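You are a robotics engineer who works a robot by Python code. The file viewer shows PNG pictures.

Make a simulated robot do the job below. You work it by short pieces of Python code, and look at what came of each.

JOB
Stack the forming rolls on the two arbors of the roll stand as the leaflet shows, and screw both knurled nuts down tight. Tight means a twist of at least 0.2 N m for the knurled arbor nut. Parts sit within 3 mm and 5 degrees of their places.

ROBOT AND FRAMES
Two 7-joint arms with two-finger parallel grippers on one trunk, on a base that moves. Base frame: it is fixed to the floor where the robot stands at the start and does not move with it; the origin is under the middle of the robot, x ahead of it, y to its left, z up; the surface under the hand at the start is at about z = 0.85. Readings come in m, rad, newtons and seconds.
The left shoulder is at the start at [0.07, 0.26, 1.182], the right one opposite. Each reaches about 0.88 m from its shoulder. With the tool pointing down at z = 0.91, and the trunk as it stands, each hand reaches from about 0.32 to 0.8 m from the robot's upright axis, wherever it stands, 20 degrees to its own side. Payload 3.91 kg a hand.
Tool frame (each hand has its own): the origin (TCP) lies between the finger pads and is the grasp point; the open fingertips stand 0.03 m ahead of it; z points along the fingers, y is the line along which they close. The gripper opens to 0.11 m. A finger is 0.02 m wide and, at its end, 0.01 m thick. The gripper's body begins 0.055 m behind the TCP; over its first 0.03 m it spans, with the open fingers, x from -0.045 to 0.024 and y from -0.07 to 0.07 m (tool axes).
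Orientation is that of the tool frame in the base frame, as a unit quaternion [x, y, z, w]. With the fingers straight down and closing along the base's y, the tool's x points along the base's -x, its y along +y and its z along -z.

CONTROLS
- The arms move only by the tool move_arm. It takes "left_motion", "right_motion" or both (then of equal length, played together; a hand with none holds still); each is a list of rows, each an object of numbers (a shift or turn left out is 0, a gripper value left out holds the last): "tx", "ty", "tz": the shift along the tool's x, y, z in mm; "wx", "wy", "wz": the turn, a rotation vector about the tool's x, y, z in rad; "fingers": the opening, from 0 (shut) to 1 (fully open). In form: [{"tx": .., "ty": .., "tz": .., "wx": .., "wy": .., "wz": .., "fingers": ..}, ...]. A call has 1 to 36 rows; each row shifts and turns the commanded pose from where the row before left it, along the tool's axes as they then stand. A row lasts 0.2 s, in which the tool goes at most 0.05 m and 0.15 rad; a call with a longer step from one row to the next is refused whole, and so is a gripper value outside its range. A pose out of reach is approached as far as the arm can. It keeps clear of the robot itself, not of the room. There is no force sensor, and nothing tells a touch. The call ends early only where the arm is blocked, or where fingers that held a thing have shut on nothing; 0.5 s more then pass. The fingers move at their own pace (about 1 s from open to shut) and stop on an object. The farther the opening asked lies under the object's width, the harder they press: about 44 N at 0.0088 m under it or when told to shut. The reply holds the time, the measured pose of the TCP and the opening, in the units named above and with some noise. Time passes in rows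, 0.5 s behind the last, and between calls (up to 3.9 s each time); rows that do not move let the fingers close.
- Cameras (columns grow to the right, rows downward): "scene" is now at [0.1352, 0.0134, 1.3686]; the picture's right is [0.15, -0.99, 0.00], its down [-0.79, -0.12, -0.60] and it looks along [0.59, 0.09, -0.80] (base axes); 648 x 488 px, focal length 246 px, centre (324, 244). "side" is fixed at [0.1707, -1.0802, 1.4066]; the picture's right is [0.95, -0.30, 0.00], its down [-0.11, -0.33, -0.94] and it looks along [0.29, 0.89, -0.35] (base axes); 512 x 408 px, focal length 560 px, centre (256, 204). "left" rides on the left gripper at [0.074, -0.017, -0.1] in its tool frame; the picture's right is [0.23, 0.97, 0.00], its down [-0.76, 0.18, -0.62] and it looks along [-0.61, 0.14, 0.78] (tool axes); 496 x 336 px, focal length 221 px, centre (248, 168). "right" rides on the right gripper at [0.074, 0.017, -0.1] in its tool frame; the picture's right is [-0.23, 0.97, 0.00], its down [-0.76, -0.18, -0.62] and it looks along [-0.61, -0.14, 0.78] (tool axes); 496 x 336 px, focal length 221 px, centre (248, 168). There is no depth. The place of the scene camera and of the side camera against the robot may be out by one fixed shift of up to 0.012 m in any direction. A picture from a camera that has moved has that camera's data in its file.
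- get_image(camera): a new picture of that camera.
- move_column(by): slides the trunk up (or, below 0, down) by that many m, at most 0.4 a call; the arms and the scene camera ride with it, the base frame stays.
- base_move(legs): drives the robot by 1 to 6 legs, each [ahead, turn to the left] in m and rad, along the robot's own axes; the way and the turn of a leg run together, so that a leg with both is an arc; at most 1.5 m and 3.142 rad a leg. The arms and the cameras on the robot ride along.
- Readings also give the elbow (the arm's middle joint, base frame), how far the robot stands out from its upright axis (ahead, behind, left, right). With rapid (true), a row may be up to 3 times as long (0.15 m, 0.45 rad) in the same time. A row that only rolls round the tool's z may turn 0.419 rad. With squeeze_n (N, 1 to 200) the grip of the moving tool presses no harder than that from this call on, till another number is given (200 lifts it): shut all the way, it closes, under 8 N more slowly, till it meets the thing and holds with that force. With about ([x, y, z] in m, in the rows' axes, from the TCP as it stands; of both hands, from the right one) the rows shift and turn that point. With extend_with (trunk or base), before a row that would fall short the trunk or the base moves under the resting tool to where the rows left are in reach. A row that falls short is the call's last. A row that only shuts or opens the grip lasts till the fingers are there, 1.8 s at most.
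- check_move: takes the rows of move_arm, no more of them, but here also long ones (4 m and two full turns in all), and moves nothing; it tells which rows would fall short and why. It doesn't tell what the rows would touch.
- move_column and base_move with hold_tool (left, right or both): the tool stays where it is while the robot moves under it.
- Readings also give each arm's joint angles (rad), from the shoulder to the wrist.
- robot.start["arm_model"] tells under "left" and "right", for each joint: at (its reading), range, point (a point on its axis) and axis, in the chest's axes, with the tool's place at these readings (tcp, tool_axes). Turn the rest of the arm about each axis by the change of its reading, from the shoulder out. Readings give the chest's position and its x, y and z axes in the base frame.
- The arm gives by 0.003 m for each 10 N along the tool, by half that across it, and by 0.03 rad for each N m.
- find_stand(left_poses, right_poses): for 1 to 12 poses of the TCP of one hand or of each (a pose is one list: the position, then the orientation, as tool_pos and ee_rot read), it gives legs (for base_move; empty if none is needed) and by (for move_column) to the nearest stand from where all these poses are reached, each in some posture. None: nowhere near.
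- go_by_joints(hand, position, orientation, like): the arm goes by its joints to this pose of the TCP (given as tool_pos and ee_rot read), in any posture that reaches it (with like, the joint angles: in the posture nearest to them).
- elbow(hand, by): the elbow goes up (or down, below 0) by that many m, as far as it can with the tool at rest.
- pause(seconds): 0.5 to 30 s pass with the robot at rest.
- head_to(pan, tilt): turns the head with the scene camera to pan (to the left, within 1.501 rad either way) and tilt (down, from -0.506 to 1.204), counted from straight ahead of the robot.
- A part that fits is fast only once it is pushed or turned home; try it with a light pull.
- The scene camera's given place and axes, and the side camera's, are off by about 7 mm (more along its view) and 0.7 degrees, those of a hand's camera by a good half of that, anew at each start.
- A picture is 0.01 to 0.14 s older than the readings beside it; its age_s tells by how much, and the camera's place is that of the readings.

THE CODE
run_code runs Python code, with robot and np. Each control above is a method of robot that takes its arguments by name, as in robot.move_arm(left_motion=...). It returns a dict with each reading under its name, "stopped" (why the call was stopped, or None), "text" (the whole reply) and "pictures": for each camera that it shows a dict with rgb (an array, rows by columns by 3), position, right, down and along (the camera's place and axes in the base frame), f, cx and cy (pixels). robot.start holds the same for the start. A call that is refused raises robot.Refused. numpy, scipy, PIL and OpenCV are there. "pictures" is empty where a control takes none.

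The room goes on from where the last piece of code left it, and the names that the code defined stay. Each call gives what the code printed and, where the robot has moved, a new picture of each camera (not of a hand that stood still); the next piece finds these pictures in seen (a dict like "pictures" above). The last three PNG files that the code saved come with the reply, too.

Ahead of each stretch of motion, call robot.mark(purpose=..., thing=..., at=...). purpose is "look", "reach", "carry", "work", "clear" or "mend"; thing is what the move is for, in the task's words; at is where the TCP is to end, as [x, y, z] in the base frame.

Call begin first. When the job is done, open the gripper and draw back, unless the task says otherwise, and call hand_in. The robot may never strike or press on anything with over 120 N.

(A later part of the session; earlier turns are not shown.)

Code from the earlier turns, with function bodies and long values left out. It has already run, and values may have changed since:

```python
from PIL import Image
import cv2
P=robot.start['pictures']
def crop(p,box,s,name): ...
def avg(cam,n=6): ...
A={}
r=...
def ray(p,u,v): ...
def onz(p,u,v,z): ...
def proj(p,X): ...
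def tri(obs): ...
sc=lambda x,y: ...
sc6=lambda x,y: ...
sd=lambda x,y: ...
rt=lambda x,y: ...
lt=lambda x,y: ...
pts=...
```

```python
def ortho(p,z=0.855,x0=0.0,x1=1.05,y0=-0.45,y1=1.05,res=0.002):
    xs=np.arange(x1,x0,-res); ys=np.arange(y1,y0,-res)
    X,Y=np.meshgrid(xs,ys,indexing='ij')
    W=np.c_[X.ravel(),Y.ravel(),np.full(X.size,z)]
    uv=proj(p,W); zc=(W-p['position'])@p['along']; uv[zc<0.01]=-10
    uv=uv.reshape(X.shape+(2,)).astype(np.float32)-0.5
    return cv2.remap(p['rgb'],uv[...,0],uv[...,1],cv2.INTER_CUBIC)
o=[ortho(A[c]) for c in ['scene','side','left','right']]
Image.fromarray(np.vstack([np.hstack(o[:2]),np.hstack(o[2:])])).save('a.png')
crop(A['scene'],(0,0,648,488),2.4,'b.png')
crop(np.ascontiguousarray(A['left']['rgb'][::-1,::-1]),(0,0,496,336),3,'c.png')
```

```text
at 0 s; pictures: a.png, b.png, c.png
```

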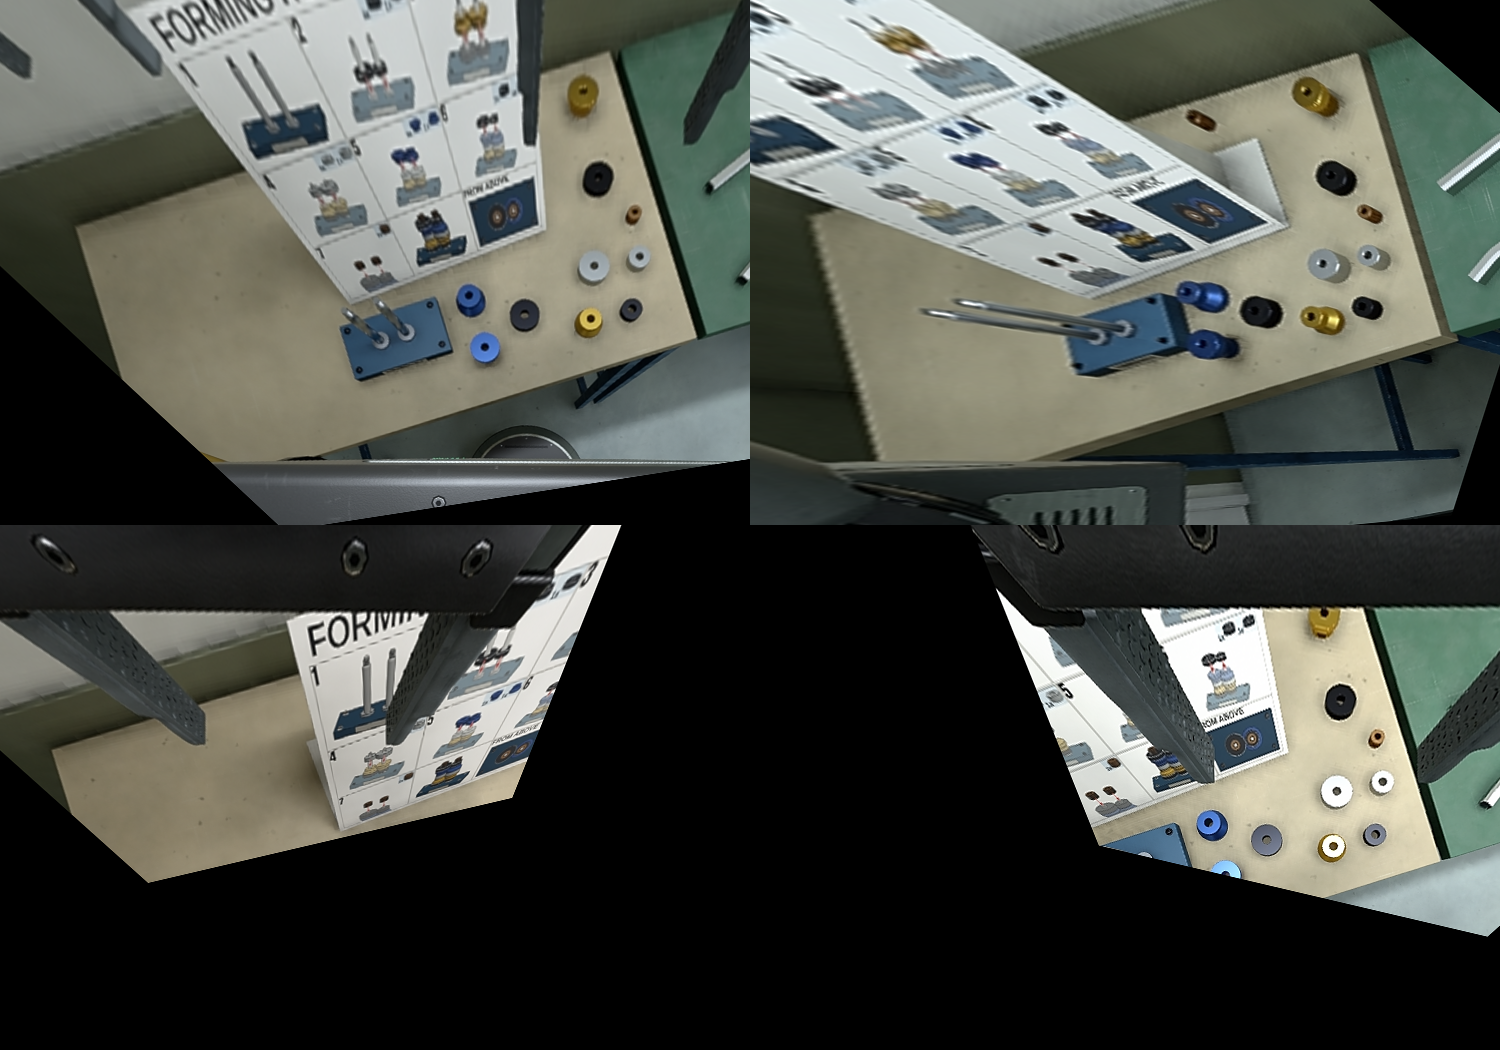

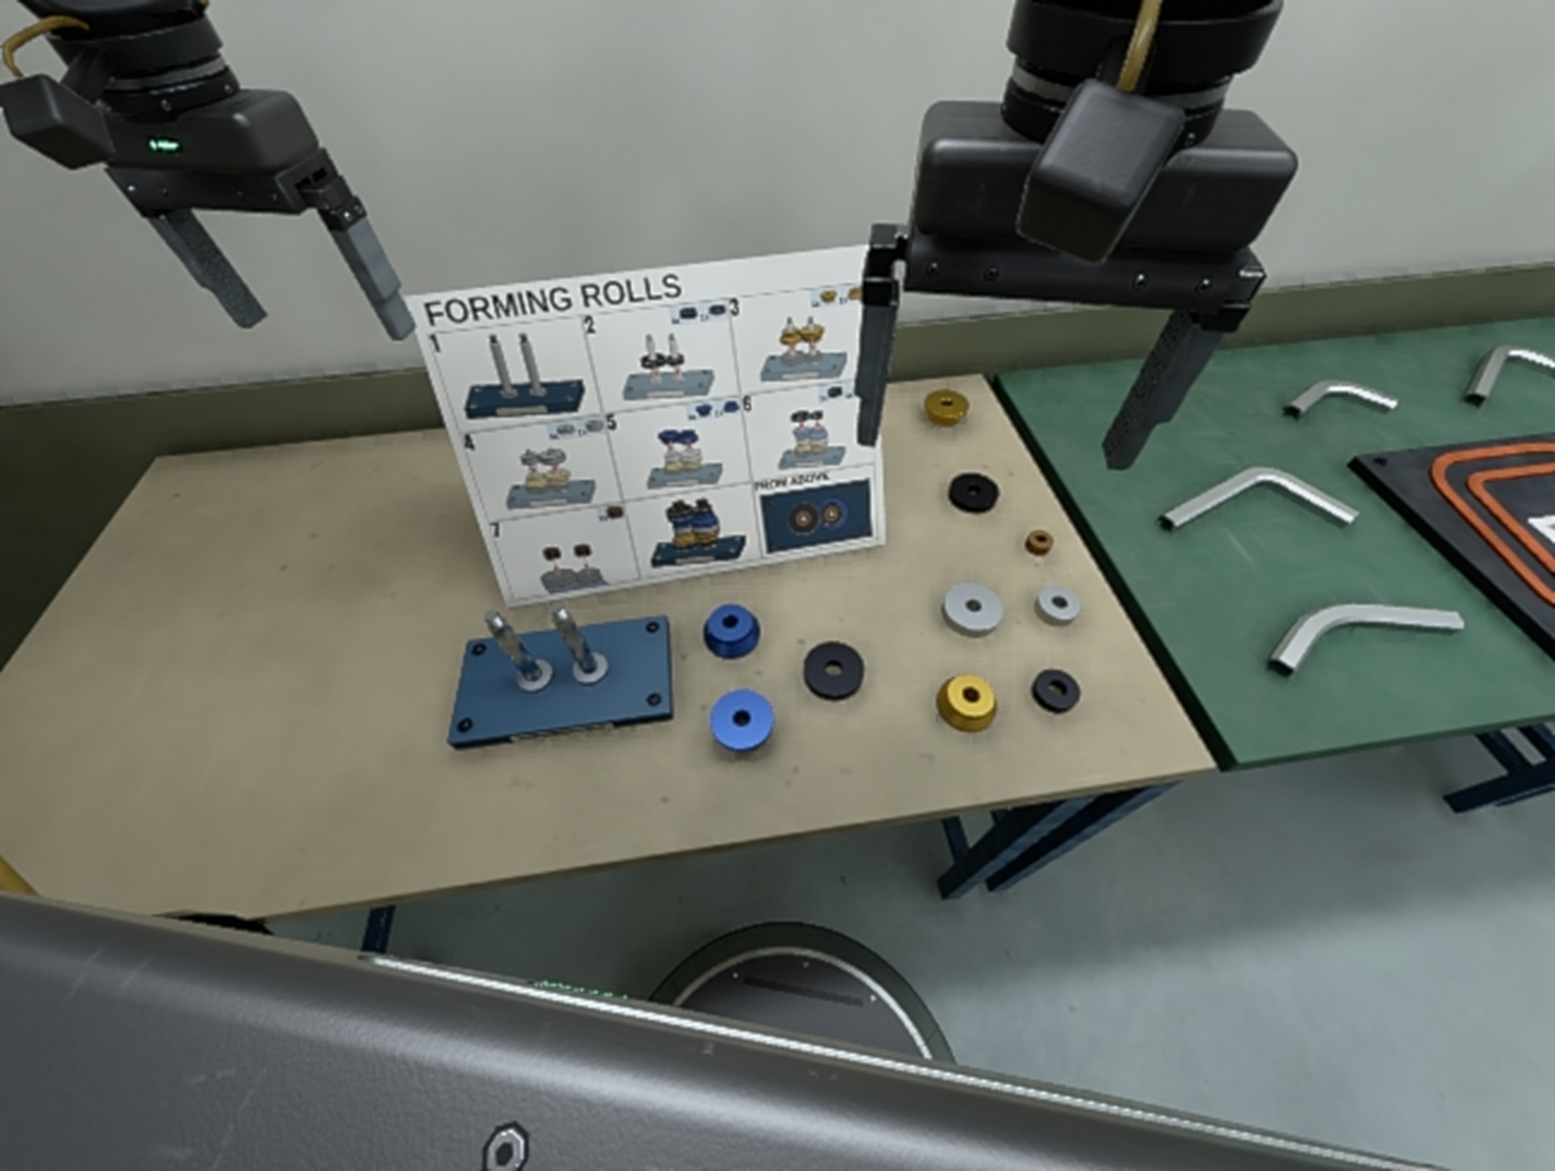

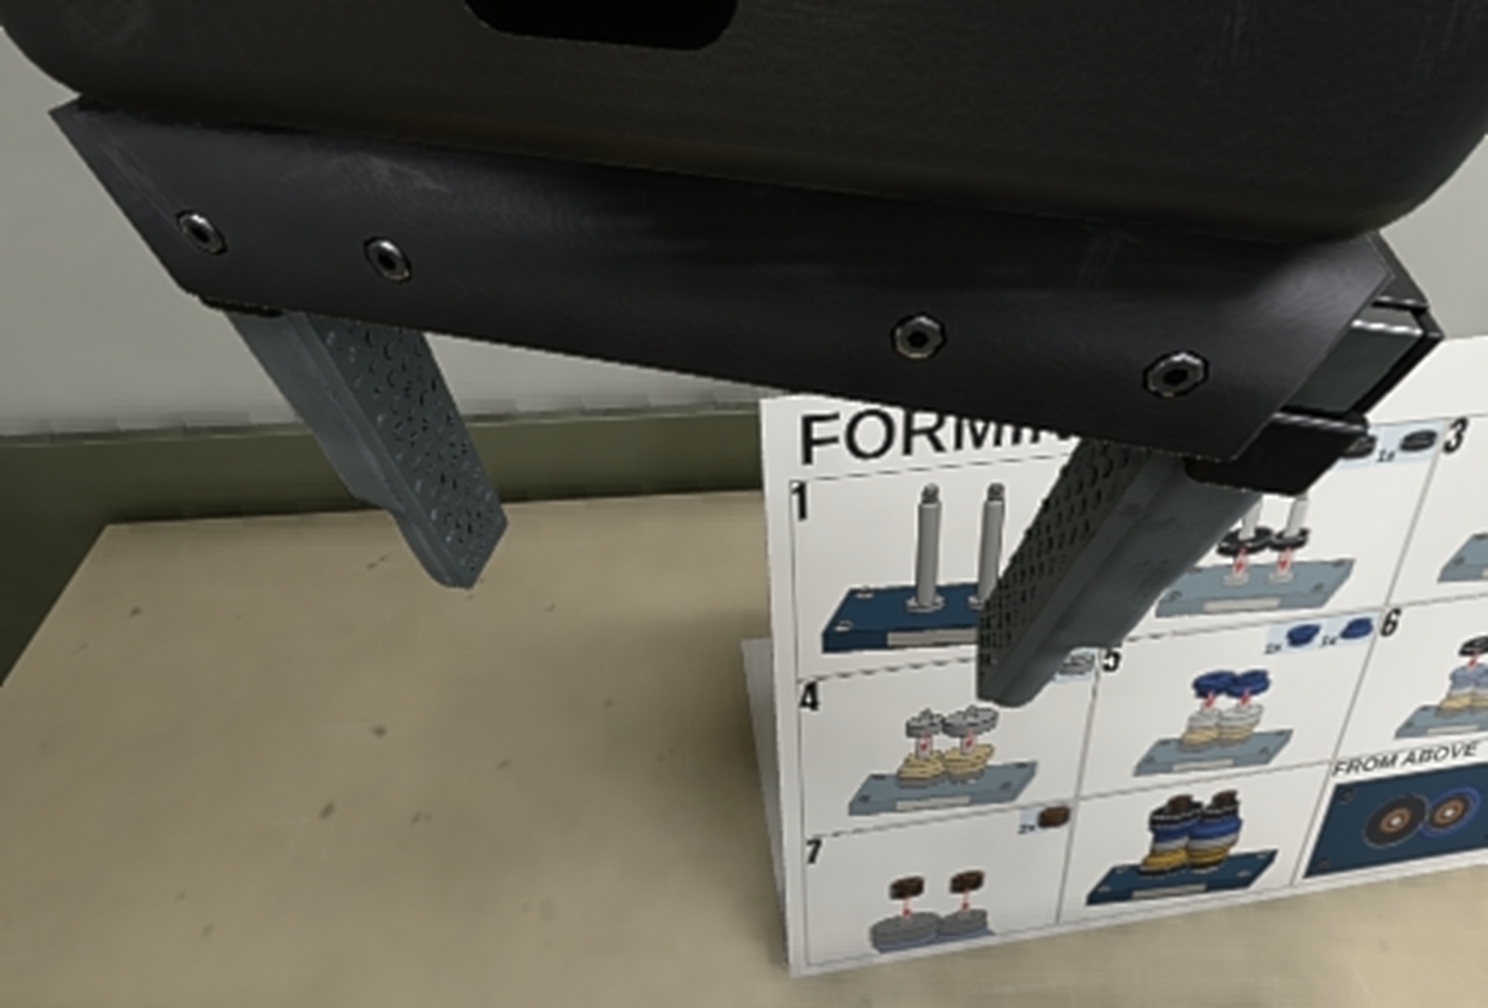

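```python
from scipy.optimize import least_squares
from scipy.spatial.transform import Rotation as Rot, Slerp
def adj(p,x):
    q=dict(p); R=Rot.from_rotvec(x[3:6]).as_matrix()
    q['position']=np.array(p['position'])+x[:3]
    for k in ['right','down','along']: q[k]=R@np.array(p[k])
    return q
cams=['scene','side','left','right']
use={k:v for k,v in pts.items() if k!='tabFR'}
use['tabFL']=[(A['scene'],157/2.4,458/2.4),sd(437,306),(A['left'],496-108/3,336-524/3)]
use['tabFR']=[sc(1198,80),(A['side'],1392/3,790/3)]
names=list(use)
cid=lambda p:[i for i,c in enumerate(cams) if A[c] is p][0]
def res(x):
    r=[];C=[adj(A[c],x[6*i:6*i+6]) for i,c in enumerate(cams)]
    for j,k in enumerate(names):
        for p,u,v in use[k]: r+=list((proj(C[cid(p)],x[24+3*j:27+3*j])[0]-[u,v])/0.4)
    for i in range(4):
        s=(0.007,0.009) if i<2 else (0.0025,0.005)
        r+=list(x[6*i:6*i+3]/s[0])+list(x[6*i+3:6*i+6]/s[1])
    return np.array(r)
x0=np.r_[np.zeros(24),np.concatenate([tri(use[k])[0] for k in names])]
s=least_squares(res,x0,loss='soft_l1'); print(s.cost,s.x[:24].reshape(4,6))
B={c:adj(A[c],s.x[6*i:6*i+6]) for i,c in enumerate(cams)}
W={k:s.x[24+3*j:27+3*j] for j,k in enumerate(names)}
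d=W['tabFL']-W['tabFR']; print('table dir',np.degrees(np.arctan2(-d[0],d[1])),np.linalg.norm(d))
d=W['tabFR']-W['tabNR']; print('table dir',np.degrees(np.arctan2(d[1],d[0])),np.linalg.norm(d))
for k in names: print(k,W[k],[ (proj(B[cams[cid(p)]],W[k])[0]-[u,v]).round(1) for p,u,v in use[k]])
```

```text
7.774862992296062 [[-0.0015  0.0052  0.0055  0.0138  0.0021  0.0075]
 [-0.0027  0.0007  0.0042 -0.0034 -0.0077  0.0096]
 [ 0.0016 -0.0006 -0.     -0.0008 -0.0029  0.0002]
 [-0.0009 -0.0001 -0.001   0.0016  0.0045  0.0002]]
table dir 16.84832500368203 1.154912949945469
table dir 17.42476048633572 0.5929034426170818
blueWideDown [0.444  0.1233 0.8823] [array([0. , 0.2]), array([-0., -0.]), array([0. , 0.1])]
blueWideUp [0.3449 0.0923 0.8829] [array([-0.,  0.]), array([ 0., -0.])]
blackL1 [0.4143 0.0165 0.8717] [array([0.1, 0. ]), array([ 0.1, -0. ]), array([ 0.1, -0.1])]
goldWideDown [ 0.4002 -0.11    0.8805] [array([-0.1,  0. ]), array([ 0., -0.]), array([-0.1,  0.1])]
blackS1 [ 0.4248 -0.1924  0.8715] [array([ 0. , -0.1]), array([-0.1,  0.1]), array([0., 0.])]
silverL [ 0.5063 -0.1178  0.8739] [array([-0.2,  0.1]), array([ 0.2, -0.1]), array([-0.2, -0.1])]
silverS [ 0.5243 -0.2049  0.8736] [array([-0.,  0.]), array([ 0., -0.]), array([-0., -0.])]
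nut1 [ 0.6109 -0.1956  0.8731] [array([-0.,  0.]), array([ 0.1, -0.1]), array([-0. , -0.2])]
blackL2 [ 0.6816 -0.1258  0.8719] [array([ 0.1, -0.3]), array([-0.1,  0.1]), array([ 0.1, -0.1])]
goldWideUp [ 0.8353 -0.0924  0.8808] [array([ 0.1, -0.1]), array([-0. ,  0.1]), array([ 0.1, -0. ])]
arbL [0.3563 0.291  0.9838] [array([ 0. , -0.1]), array([-0.1,  0.1])]
arbR [0.3717 0.2421 0.9832] [array([ 0. , -0.1]), array([-0.1,  0.1])]
leafBL [0.4406 0.3691 0.8565] [array([-0.1,  0.5]), array([ 0.2, -0.2]), array([-0.,  0.])]
leafBR [ 0.5902 -0.0258  0.8594] [array([0., 0.]), array([-0.2,  0.2]), array([0.1, 0.4])]
leafTL [0.5773 0.4203 1.1202] [array([ 0., -0.]), array([ 0., -0.])]
tabNR [ 0.3762 -0.3282  0.8555] [array([ 0. , -0.2]), array([-0.1,  0.1])]
boltFR [0.4278 0.1996 0.8799] [array([-0.1, -0.1]), array([-0., -0.]), array([-0.1, -0. ])]
boltNR [0.3516 0.1761 0.8793] [array([-0.,  0.]), array([ 0., -0.])]
boltNL [0.3011 0.3371 0.8794] [array([-0. ,  0.1]), array([ 0.1, -0.1])]
tabFL [0.6072 0.9546 0.8494] [array([ 0. , -0.2]), array([-0.2,  0.2]), array([0., 0.])]
tabFR [ 0.9419 -0.1507  0.8581] [array([-0. ,  0.2]), array([ 0.1, -0.1])]
at 0 s; pictures: none, as the robot has not moved
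```

```python
def res2(x):
    r=list(res(x)); g=lambda k:x[24+3*names.index(k):27+3*names.index(k)]
    for a,b in [('tabFL','tabFR'),('tabNR','tabFR'),('leafBL','leafBR'),('blackL1','blackL2'),('blackL1','blackS1'),('goldWideUp','goldWideDown'),('boltFR','boltNL'),('boltNR','boltNL')]:
        r.append((g(a)[2]-g(b)[2])/0.0007)
    return np.array(r)
s=least_squares(res2,s.x,loss='soft_l1'); print(s.cost,s.x[:24].reshape(4,6))
B={c:adj(A[c],s.x[6*i:6*i+6]) for i,c in enumerate(cams)}
W={k:s.x[24+3*j:27+3*j] for j,k in enumerate(names)}
ang=np.radians(17.3); N=np.array([np.cos(ang),np.sin(ang),0]); T=np.array([-np.sin(ang),np.cos(ang),0]); Z=np.array([0,0,1.])
nt=lambda X:np.array([X@N,X@T,X[2]])
for k in names: print(k,W[k],nt(W[k]))
zt=W['tabNR'][2]
for k,(x,y),z in [('nut2',(1127,633),zt+0.017),('foot',(1162,737),zt+.002),('foot2',(1028,680),zt+.002)]:
    X=onz(B['side'],120+x/5,90+y/5,z); W[k]=X; print(k,X,nt(X))
X=onz(B['side'],120+1141/5,90+221/5,W['leafTL'][2]); W['leafTR']=X; print('leafTR',X,nt(X))
# wall band top edge
def line_nz(p,u,v):
    o,d=ray(p,u,v); return np.array([o@N,o[2]]),np.array([d@N,d[2]])
L=[line_nz(B['scene'],10/2.4,407/2.4),line_nz(B['scene'],1500/2.4,268/2.4),line_nz(B['side'],1010/3,528/3),line_nz(B['side'],1530/3,748/3),line_nz(B['left'],496-700/3,336-410/3)]
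for o,d in L: print([round(o[1]+d[1]*(n-o[0])/d[0],3) for n in (0.85,0.9,0.95,1.0,1.05,1.1)])
crop(A['side'],(130,160,240,275),13,'a.png')
crop(A['side'],(195,235,430,320),6.5,'b.png')
```

```text
9.701562409600905 [[-0.0007  0.0053  0.006   0.0154  0.0057  0.0063]
 [-0.0016 -0.0005  0.0006  0.0001 -0.0043  0.0098]
 [ 0.0012 -0.0007  0.0005 -0.0018 -0.0013  0.0003]
 [-0.0008  0.0002 -0.0013  0.0026  0.0075 -0.0008]]
blueWideDown [0.443  0.1237 0.8821] [ 0.4597 -0.0136  0.8821]
blueWideUp [0.3439 0.0928 0.8829] [ 0.356  -0.0136  0.8829]
blackL1 [0.4134 0.0172 0.8706] [ 0.3998 -0.1065  0.8706]
goldWideDown [ 0.3992 -0.1095  0.8793] [ 0.3486 -0.2232  0.8793]
blackS1 [ 0.4236 -0.192   0.8705] [ 0.3473 -0.3093  0.8705]
silverL [ 0.5052 -0.1174  0.8727] [ 0.4475 -0.2623  0.8727]
silverS [ 0.5231 -0.2046  0.8721] [ 0.4386 -0.3509  0.8721]
nut1 [ 0.6098 -0.1954  0.8714] [ 0.5241 -0.3679  0.8714]
blackL2 [ 0.6803 -0.1256  0.8705] [ 0.6122 -0.3222  0.8705]
goldWideUp [ 0.8337 -0.0924  0.8791] [ 0.7685 -0.3361  0.8791]
arbL [0.3557 0.2911 0.9844] [0.4261 0.1721 0.9844]
arbR [0.371  0.2423 0.9836] [0.4263 0.121  0.9836]
leafBL [0.4394 0.3686 0.8579] [0.5291 0.2213 0.8579]
leafBR [ 0.5891 -0.0254  0.858 ] [ 0.5549 -0.1995  0.858 ]
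leafTL [0.5768 0.4201 1.1203] [0.6757 0.2295 1.1203]
tabNR [ 0.375  -0.328   0.8544] [ 0.2605 -0.4246  0.8544]
boltFR [0.4267 0.1998 0.88  ] [0.4669 0.0639 0.88  ]
boltNR [0.3505 0.1764 0.8799] [0.3871 0.0642 0.8799]
boltNL [0.3003 0.3377 0.88  ] [0.3871 0.2331 0.88  ]
tabFL [0.6034 0.9467 0.8545] [0.8576 0.7244 0.8545]
tabFR [ 0.9409 -0.1501  0.8546] [ 0.8537 -0.4231  0.8546]
nut2 [0.7928 0.1436 0.8714] [ 0.7996 -0.0986  0.8714]
foot [0.7662 0.0473 0.8564] [ 0.7456 -0.1826  0.8564]
foot2 [0.7329 0.1328 0.8564] [ 0.7392 -0.0912  0.8564]
leafTR [0.7272 0.0269 1.1203] [ 0.7023 -0.1905  1.1203]
[np.float64(0.951), np.float64(0.921), np.float64(0.891), np.float64(0.862), np.float64(0.832), np.float64(0.803)]
[np.float64(0.949), np.float64(0.92), np.float64(0.89), np.float64(0.86), np.float64(0.831), np.float64(0.801)]
[np.float64(0.948), np.float64(0.925), np.float64(0.903), np.float64(0.88), np.float64(0.857), np.float64(0.834)]
[np.float64(0.929), np.float64(0.905), np.float64(0.881), np.float64(0.858), np.float64(0.834), np.float64(0.81)]
[np.float64(0.953), np.float64(0.906), np.float64(0.859), np.float64(0.812), np.float64(0.765), np.float64(0.718)]
at 0 s; pictures: a.png, b.png
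```

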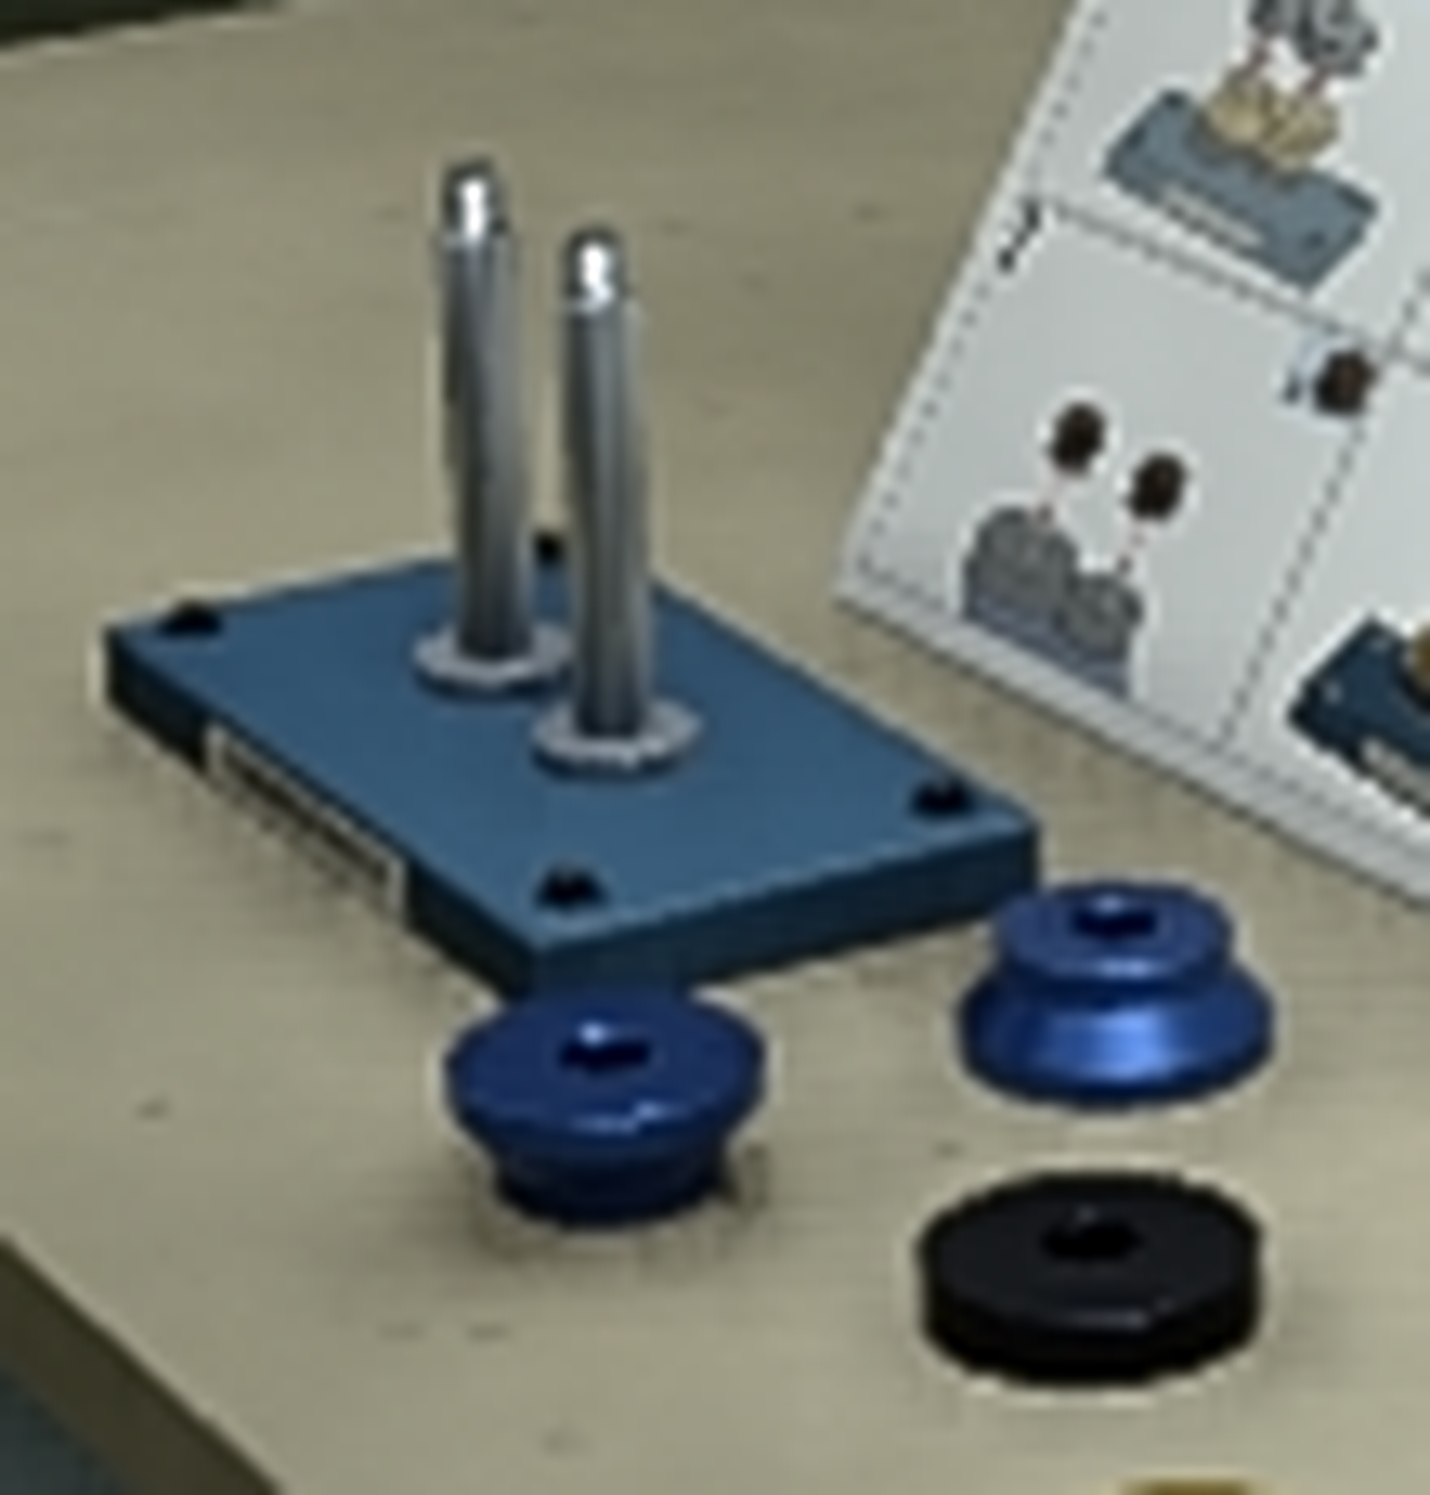

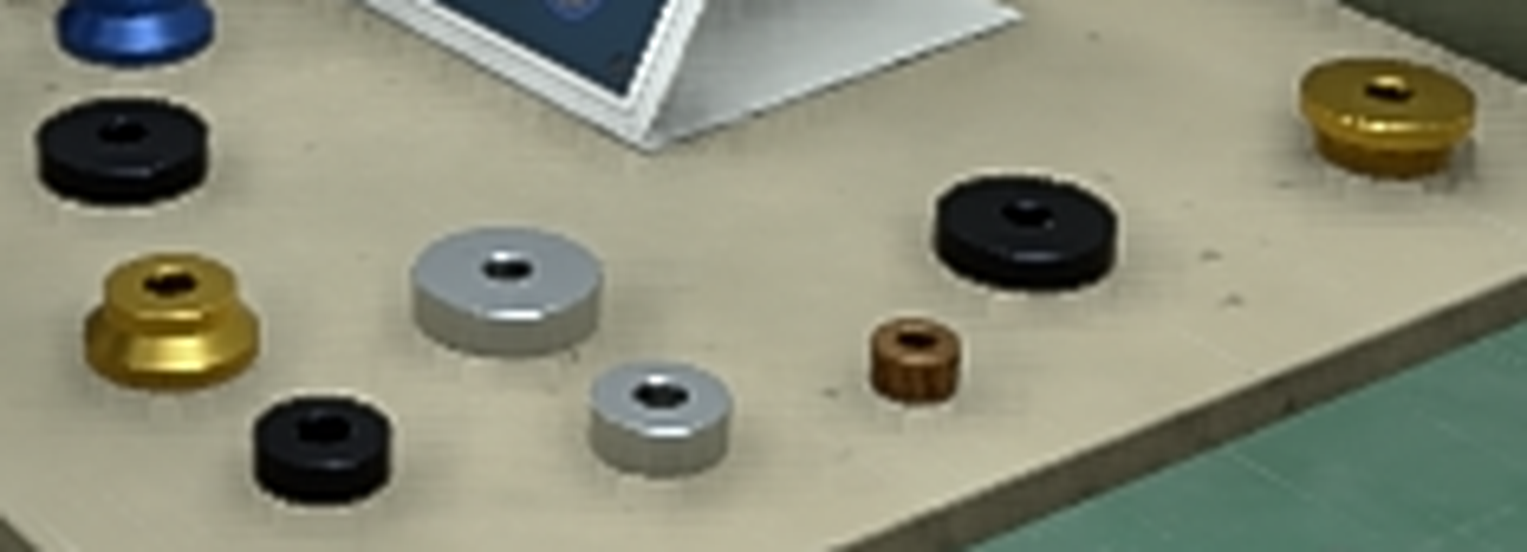

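```python
AM=robot.start['arm_model']
def fk(side,q,chest=None):
    m=AM[side]; Rm=np.eye(3); t=np.zeros(3); Ps=[];Ax=[]
    for i in range(7):
        p=np.array(m['point'][i]); a=np.array(m['axis'][i]); a=a/np.linalg.norm(a)
        Ps.append(Rm@p+t); Ax.append(Rm@a)
        Ri=Rot.from_rotvec(a*(q[i]-m['at'][i])).as_matrix()
        t=Rm@(p-Ri@p)+t; Rm=Rm@Ri
    tcp=Rm@np.array(m['tcp'])+t; Rt=Rm@np.array(m['tool_axes']).T
    Ps=np.array(Ps);Ax=np.array(Ax)
    if chest is not None:
        c,Rc=chest; tcp=Rc@tcp+c; Rt=Rc@Rt; Ps=Ps@Rc.T+c; Ax=Ax@Rc.T
    return tcp,Rt,Ps,Ax
def chest_of(r): return np.array(r['chest position']),np.array(r['chest axes']).T
def P3(n,t,z): return n*N+t*T+z*Z
def Rdown(hdg):
    # tool down, tool x (camera side) at heading hdg (deg, from table normal N, ccw)
    a=np.radians(hdg)+ang; x=np.array([np.cos(a),np.sin(a),0]); z=-Z; return np.c_[x,np.cross(z,x),z]
def pose7(p,R): return [float(v) for v in p]+[float(v) for v in Rot.from_matrix(R).as_quat()]
def row(p0,R0,p1,R1):
    d=R0.T@(p1-p0)*1000; w=Rot.from_matrix(R0.T@R1).as_rotvec()
    return dict(tx=float(d[0]),ty=float(d[1]),tz=float(d[2]),wx=float(w[0]),wy=float(w[1]),wz=float(w[2]))
S=robot.start
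p0=np.array(S['right_tool_pos']);R0=Rot.from_quat(S['right_ee_rot']).as_matrix()
r=robot.check_move(right_motion=[row(p0,R0,W['blackL1']+[0,0,0.022],Rdown(90))]); print(r)
r=robot.check_move(right_motion=[row(p0,R0,W['goldWideUp']+[0,0,0.022],Rdown(90))]); print(r['text'])
r=robot.check_move(right_motion=[row(p0,R0,W['arbL']+[0,0,0.05],Rdown(90)),dict(tz=105)]); print(r['text'])
for h in (90,-90):
    poses=[pose7(W[k]+[0,0,0.022],Rdown(h)) for k in ['blackL1','blackS1','goldWideDown','goldWideUp','blueWideUp','nut1']]+[pose7(W[k]+[0,0,dz],Rdown(h)) for k in ['arbL','arbR'] for dz in (-0.053,0.06)]
    print(robot.find_stand(right_poses=poses))
# wall edge
crop(A['side'],(320,160,512,290),7,'a.png')
crop(np.ascontiguousarray(A['left']['rgb'][::-1,::-1]),(0,110,270,200),5.5,'b.png')
crop(A['side'],(150,0,260,140),10,'c.png')
```

```text
{'stopped': None, 'text': 'every row is in reach', 'every row is in reach': '', 'pictures': {}}
right hand would fall short: row 1 (row 1: joint 3 at its end (1 is at the shoulder); short by 0.179 m and 0.419 rad; no clear posture reaches the last pose from here; it does with the base 0.2 m ahead and 0.0 to the left; with extend_with the robot looks for a place from which the rows are in reach)
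right hand would fall short: row 1, 2 (row 1: the arm would meet the robot's body; short by 0.169 m and 0.559 rad; no clear posture reaches the last pose from here; with extend_with the robot looks for a place from which the rows are in reach)
{'stopped': None, 'text': 'legs: [[0.0, 0.464], [0.1677, 0.0], [0.0, 0.059]]\nby: 0.2', 'legs': [[0.0, 0.464], [0.1677, 0.0], [0.0, 0.059]], 'by': 0.2, 'pictures': {}}
{'stopped': None, 'text': 'legs: [[0.0, 0.785], [0.2121, 0.0], [0.0, -0.262]]\nby: 0.2', 'legs': [[0.0, 0.785], [0.2121, 0.0], [0.0, -0.262]], 'by': 0.2, 'pictures': {}}
at 0 s; pictures: scene, side, a.png, b.png, c.png
```

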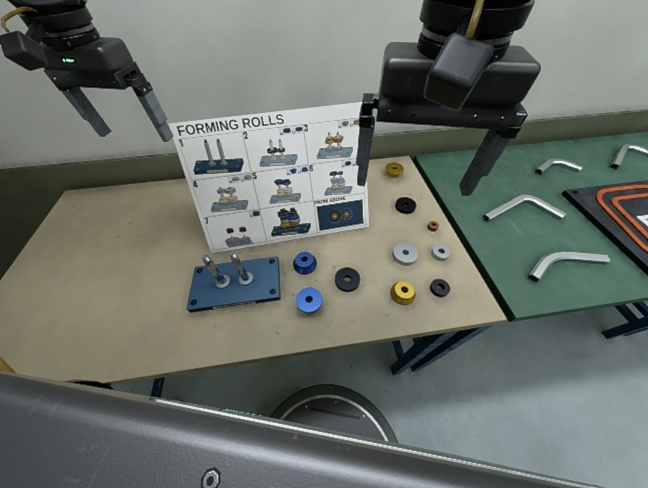

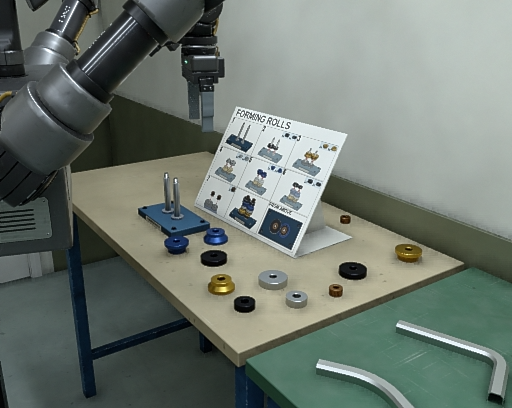

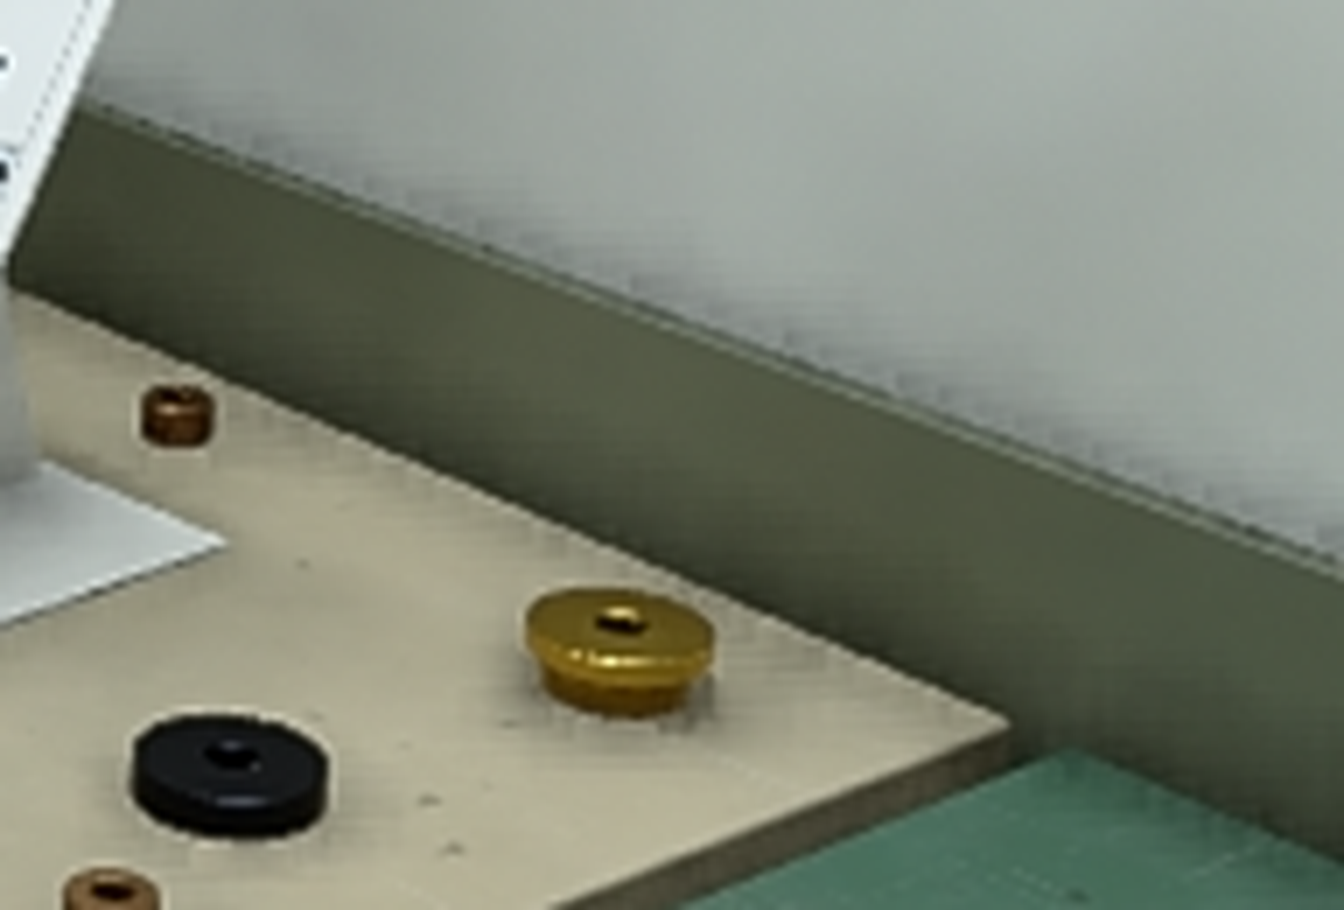

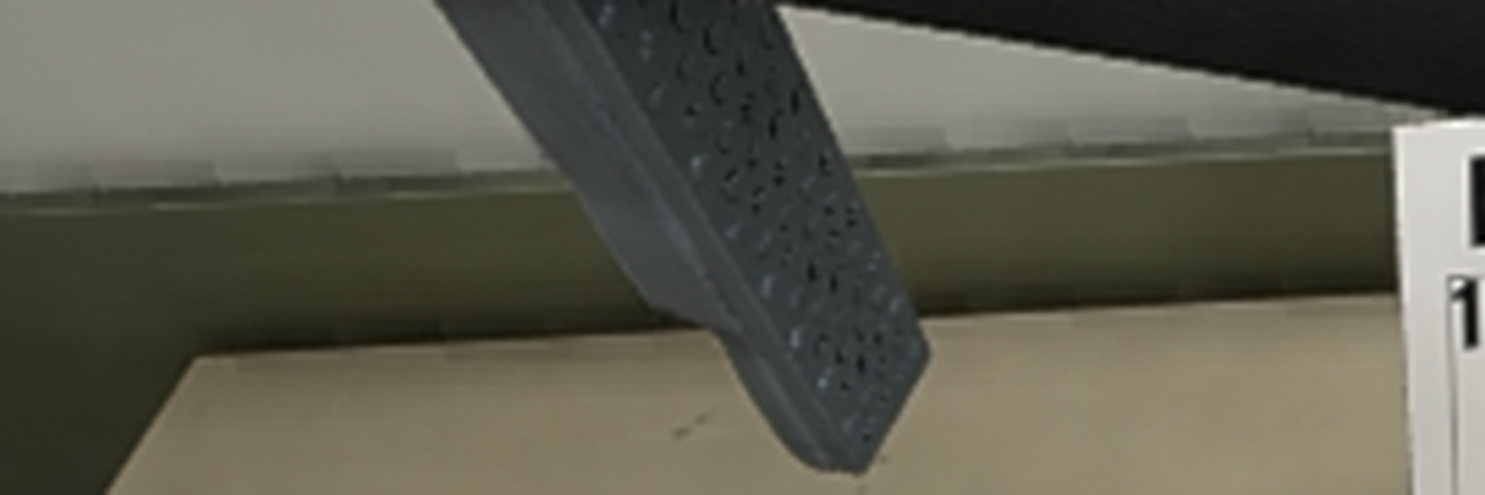

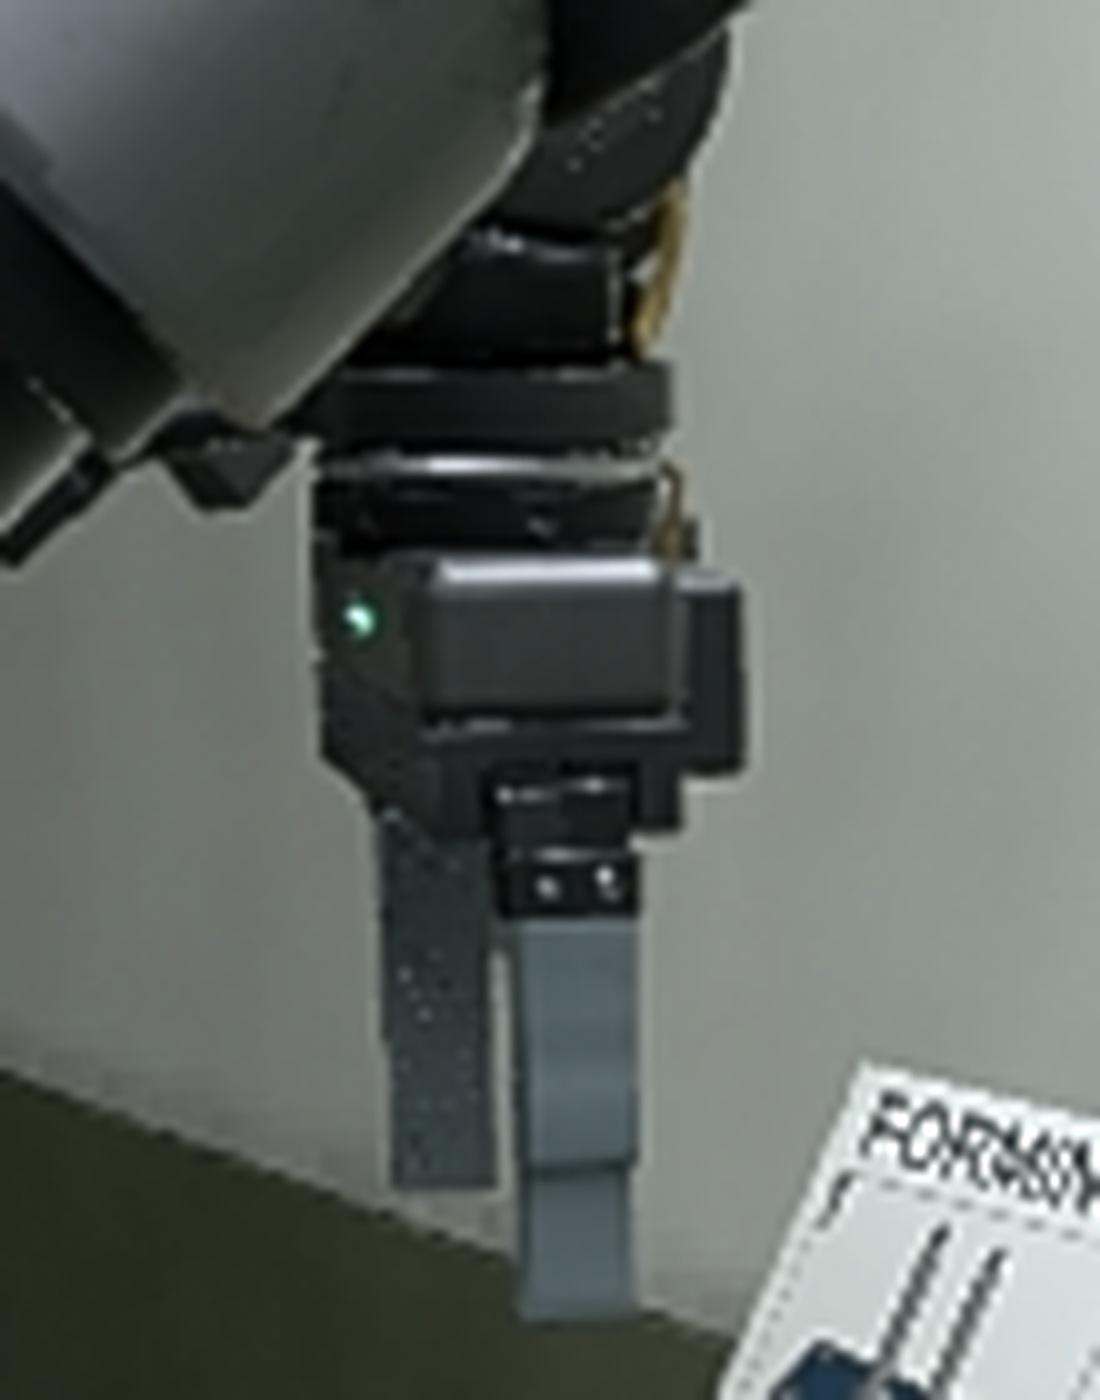

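```python
L=[line_nz(B['side'],320+700/7,160+333/7),line_nz(B['side'],320+1200/7,160+521/7),line_nz(B['left'],496-1200/5.5,336-110-158/5.5),line_nz(B['left'],496-400/5.5,336-110-196/5.5)]
for o,d in L: print([float(round(o[1]+d[1]*(n-o[0])/d[0],3)) for n in (0.85,0.87,0.89,0.91,0.93)])
import time
def ik(side,p,R,q0,chest,it=60,center=0.0):
    lim=np.array(AM[side]['range']); q=np.array(q0,float); mid=lim.mean(1); hw=(lim[:,1]-lim[:,0])/2
    for k in range(it):
        tcp,Rt,Ps,Ax=fk(side,q,chest)
        e=np.r_[p-tcp,0.3*Rot.from_matrix(R@Rt.T).as_rotvec()]
        if np.linalg.norm(e)<2e-4 and (center==0 or k>25): return q
        J=np.r_[np.cross(Ax,tcp-Ps).T,0.3*Ax.T]
        Ji=J.T@np.linalg.inv(J@J.T+1e-4*np.eye(6))
        dq=Ji@e
        if center and k<22: dq+=(np.eye(7)-Ji@J)@(-center*((q-mid)/hw)**5)
        m=np.abs(dq).max()
        if m>0.4: dq*=0.4/m
        q=np.clip(q+dq,lim[:,0],lim[:,1])
    return None
def margin(side,q):
    lim=np.array(AM[side]['range']); return float(np.minimum(q-lim[:,0],lim[:,1]-q).min())
def mkchest(n,t,h,dz): return P3(n,t,1.182+dz),Rot.from_euler('z',np.radians(h)+ang).as_matrix()
def armpts(side,q,chest):
    tcp,Rt,Ps,Ax=fk(side,q,chest); out=[]
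    for a,b,r in [(Ps[2],Ps[3],0.05),(Ps[3],Ps[4],0.055),(Ps[4],Ps[5],0.055),(Ps[5],tcp-0.12*Rt[:,2],0.047)]:
        for s_ in np.linspace(0,1,6): out.append(np.r_[a+(b-a)*s_,r])
    return np.array(out)
def bodyclear(side,q,chest):
    a=armpts(side,q,chest); l=(a[:,:3]-chest[0])@chest[1]
    d=np.linalg.norm(np.maximum(np.abs(l-[0,0,0.03])-[0.14,0.16,0.22],0),axis=1)-a[:,3]
    return d.min()
keys={'gold':(W['goldWideUp']+[0,0,0.02],Rdown(110)),'arbLhi':(W['arbL']+[0,0,0.07],Rdown(90)),'arbLlo':(W['arbL']+[0,0,-0.05],Rdown(90)),'blueUp':(W['blueWideUp']+[0,0,0.02],Rdown(90)),'blkS':(W['blackS1']+[0,0,0.02],Rdown(90)),'mid':(P3(0.40,-0.1,1.05),Rdown(90))}
qs=np.array(S['right_joint angles']); rng=np.random.default_rng(0)
seeds=[qs,np.array([1.6,0.3,-1.4,1.5,-0.5,0.9,-1]),np.array([1.2,0.5,-1.0,1.5,0,1.0,-1])]
t0=time.time()
for st in [(0.15,0.0,0,0.2),(0.12,0.0,15,0.2),(0.15,0.03,13,0.2),(0.12,0.05,0,0.1),(0.12,0.1,0,0.15),(0.1,0.0,15,0.1),(0.1,-0.03,25,0.2),(0.12,0.0,15,0.15)]:
    ch=mkchest(*st); print(st)
    for k,(p,R) in keys.items():
        best=None
        for sd_ in seeds:
            q=ik('right',p,R,sd_,ch,center=0.3)
            if q is not None:
                sc_=min(margin('right',q),bodyclear('right',q,ch)*6)
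                if best is None or sc_>best[0]: best=(sc_,q)
        print('   ',k,None if best is None else (round(margin('right',best[1]),2),float(round(bodyclear('right',best[1],ch),3)),best[1].round(2)))
print(time.time()-t0)
```

```text
[0.946, 0.937, 0.928, 0.919, 0.91]
[0.945, 0.936, 0.927, 0.918, 0.909]
[0.949, 0.93, 0.911, 0.892, 0.873]
[0.95, 0.931, 0.912, 0.893, 0.874]
(0.15, 0.0, 0, 0.2)
    gold (0.23, 0.095, array([ 1.4 ,  0.37, -2.28,  0.91, -0.84,  0.31, -2.77]))
    arbLhi None
    arbLlo None
    blueUp (0.15, 0.029, array([ 1.17, -0.25, -2.17,  2.04, -1.3 , -0.56, -0.81]))
    blkS (0.17, 0.14, array([ 0.84,  0.93, -1.88,  2.35, -1.15, -0.92, -1.86]))
    mid None
(0.12, 0.0, 15, 0.2)
    gold (0.22, 0.129, array([ 1.38,  0.77, -2.16,  1.11, -0.86,  0.17, -2.78]))
    arbLhi (0.08, 0.025, array([ 1.69, -0.32, -1.92,  1.8 , -1.17,  0.02, -0.78]))
    arbLlo (0.1, 0.025, array([ 1.31, -0.3 , -1.97,  1.55, -1.24, -0.24, -1.02]))
    blueUp (0.2, 0.048, array([ 1.2 , -0.08, -2.2 ,  2.16, -1.27, -0.64, -0.62]))
    blkS (0.15, 0.157, array([ 0.44,  1.22, -1.61,  2.37, -0.8 , -0.99, -2.15]))
    mid None
(0.15, 0.03, 13, 0.2)
    gold (0.19, 0.134, array([ 1.38,  0.83, -2.14,  1.2 , -0.86,  0.12, -2.81]))
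    arbLhi (0.06, 0.022, array([ 1.69, -0.34, -1.92,  1.94, -1.17, -0.03, -0.66]))
    arbLlo (0.09, 0.024, array([ 1.3 , -0.31, -2.  ,  1.69, -1.25, -0.29, -0.91]))
    blueUp (0.16, 0.038, array([ 1.17, -0.14, -2.28,  2.24, -1.31, -0.71, -0.49]))
    blkS (0.15, 0.16, array([ 0.29,  1.31, -1.58,  2.36, -0.51, -0.98, -2.47]))
    mid None
(0.12, 0.05, 0, 0.1)
    gold (0.16, 0.1, array([ 1.6 ,  0.42, -2.38,  0.91, -0.91,  0.48, -2.84]))
    arbLhi (0.0, 0.012, array([ 1.99, -0.4 , -1.79,  1.86, -1.09,  0.27, -0.87]))
    arbLlo None
    blueUp (0.12, 0.038, array([ 1.53, -0.2 , -2.12,  2.39, -1.21, -0.42, -0.61]))
    blkS None
    mid None
(0.12, 0.1, 0, 0.15)
    gold (0.06, 0.098, array([ 1.47,  0.4 , -2.5 ,  0.68, -0.76,  0.62, -2.89]))
    arbLhi (0.09, 0.024, array([ 1.85, -0.31, -1.86,  2.  , -1.12,  0.09, -0.85]))
    arbLlo (0.08, 0.025, array([ 1.47, -0.32, -1.98,  1.81, -1.22, -0.18, -1.03]))
    blueUp (0.15, 0.053, array([ 1.36, -0.03, -2.23,  2.37, -1.24, -0.6 , -0.78]))
    blkS (0.17, 0.16, array([ 0.91,  1.33, -1.71,  2.34, -1.05, -0.64, -2.29]))
    mid None
(0.1, 0.0, 15, 0.1)
    gold (0.22, 0.133, array([ 1.61,  0.82, -2.17,  1.21, -1.03,  0.21, -2.78]))
    arbLhi (0.14, 0.028, array([ 1.97, -0.26, -1.85,  1.86, -1.1 ,  0.26, -0.75]))
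    arbLlo (0.11, 0.028, array([ 1.63, -0.29, -1.94,  1.73, -1.18, -0.01, -0.87]))
    blueUp (0.1, 0.044, array([ 1.53, -0.14, -2.14,  2.41, -1.2 , -0.43, -0.39]))
    blkS None
    mid None
(0.1, -0.03, 25, 0.2)
    gold (0.24, 0.145, array([ 1.33,  0.99, -2.06,  1.21, -0.87,  0.1 , -2.76]))
    arbLhi (0.22, 0.039, array([ 1.69, -0.18, -1.95,  1.82, -1.15,  0.02, -0.72]))
    arbLlo (0.23, 0.04, array([ 1.34, -0.17, -1.97,  1.57, -1.21, -0.23, -0.95]))
    blueUp (0.21, 0.057, array([ 1.21,  0.01, -2.19,  2.17, -1.25, -0.64, -0.53]))
    blkS (0.13, 0.159, array([ 0.23,  1.27, -1.55,  2.38, -0.53, -1.06, -2.24]))
    mid None
(0.12, 0.0, 15, 0.15)
    gold (0.23, 0.134, array([ 1.49,  0.83, -2.13,  1.23, -0.96,  0.14, -2.77]))
    arbLhi (0.09, 0.024, array([ 1.84, -0.31, -1.88,  1.86, -1.13,  0.13, -0.72]))
    arbLlo (0.09, 0.025, array([ 1.47, -0.31, -1.97,  1.67, -1.22, -0.13, -0.9 ]))
    blueUp (0.2, 0.041, array([ 1.36, -0.16, -2.2 ,  2.31, -1.26, -0.55, -0.43]))
    blkS None
    mid None
1.725377082824707
at 0 s; pictures: none, as the robot has not moved
```

```python
keys={'gold':(W['goldWideUp']+[0,0,0.02],Rdown(70)),'goldhi':(W['goldWideUp']+[0,0,0.08],Rdown(70)),'arbLhi':(W['arbL']+[0,0,0.06],Rdown(90)),'arbLlo':(W['arbL']+[0,0,-0.05],Rdown(90)),'blueUp':(W['blueWideUp']+[0,0,0.08],Rdown(90)),'blkS':(W['blackS1']+[0,0,0.08],Rdown(90)),'goldD':(W['goldWideDown']+[0,0,0.08],Rdown(90)),'mid':(P3(0.46,-0.1,1.03),Rdown(90)),'mid2':(P3(0.44,0.03,1.05),Rdown(90))}
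def evalst(st,verbose=False):
    ch=mkchest(*st); m=9
    for k,(p,R) in keys.items():
        q=ik('right',p,R,np.array([1.5,0.3,-1.9,1.7,-1.1,0,-1.3]),ch,center=0.3)
        if q is None:
            if verbose: print('   ',k,None); continue
            return -1
        m=min(m,margin('right',q),bodyclear('right',q,ch)*6)
        if verbose: print('   ',k,round(margin('right',q),2),round(bodyclear('right',q,ch),3),q.round(2))
    return m
out=[];t0=time.time()
for h in (10,20,30,40,50):
  for ns in (0.13,0.16,0.19):
    for ts in (-0.25,-0.18,-0.11):
      for dz in (0.05,0.12,0.19,0.24):
        a=np.radians(h); n=ns-(0.07*np.cos(a)+0.26*np.sin(a)); t=ts-(0.07*np.sin(a)-0.26*np.cos(a))
        out.append((evalst((n,t,h,dz)),n,t,h,dz,ns,ts))
out.sort(reverse=True); print(np.array(out[:15]),time.time()-t0)
evalst(out[0][1:5],True)
```

```text
[[ 0.125  -0.0542 -0.0665 50.      0.24    0.19   -0.18  ]
 [ 0.1222 -0.0307 -0.0258 40.      0.24    0.19   -0.18  ]
 [ 0.1115 -0.0542 -0.1365 50.      0.24    0.19   -0.25  ]
 [ 0.1099 -0.0307 -0.0958 40.      0.24    0.19   -0.25  ]
 [ 0.109  -0.0006 -0.0598 30.      0.24    0.19   -0.25  ]
 [ 0.1085  0.0353 -0.0296 20.      0.24    0.19   -0.25  ]
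 [ 0.0455  0.0759 -0.0061 10.      0.24    0.19   -0.25  ]
 [ 0.0365 -0.0842 -0.0665 50.      0.19    0.16   -0.18  ]
 [ 0.0348 -0.0006  0.0102 30.      0.24    0.19   -0.18  ]
 [ 0.0162 -0.0842 -0.1365 50.      0.19    0.16   -0.25  ]
 [ 0.0144 -0.0607 -0.0958 40.      0.19    0.16   -0.25  ]
 [ 0.0141 -0.0306 -0.0598 30.      0.19    0.16   -0.25  ]
 [ 0.0079 -0.0006  0.0802 30.      0.19    0.19   -0.11  ]
 [ 0.0074 -0.0307  0.0442 40.      0.19    0.19   -0.11  ]
 [ 0.007  -0.0542  0.0035 50.      0.19    0.19   -0.11  ]] 5.978523254394531
    gold 0.25 0.146 [ 0.83  1.   -2.24  0.29 -0.36  0.87 -1.85]
    goldhi 0.51 0.155 [ 1.06  1.17 -1.99  0.54 -0.83  0.6  -2.27]
    arbLhi 0.29 0.107 [ 1.55  0.5  -1.97  1.79 -1.18 -0.1  -0.99]
    arbLlo 0.33 0.104 [ 1.24  0.47 -1.84  1.53 -1.14 -0.27 -1.23]
    blueUp 0.27 0.13 [ 1.19  0.78 -1.96  2.24 -1.2  -0.61 -0.87]
    blkS 0.23 0.164 [ 0.11  1.59 -1.67  2.29 -0.02 -0.7  -2.26]
    goldD 0.13 0.163 [ 0.41  1.43 -1.57  2.39 -0.65 -0.84 -1.75]
    mid 0.23 0.159 [ 1.28  1.27 -1.79  2.29 -1.24 -0.39 -1.31]
    mid2 0.24 0.136 [ 1.53  0.86 -1.97  2.17 -1.23 -0.26 -0.99]
at 0 s; pictures: none, as the robot has not moved
```

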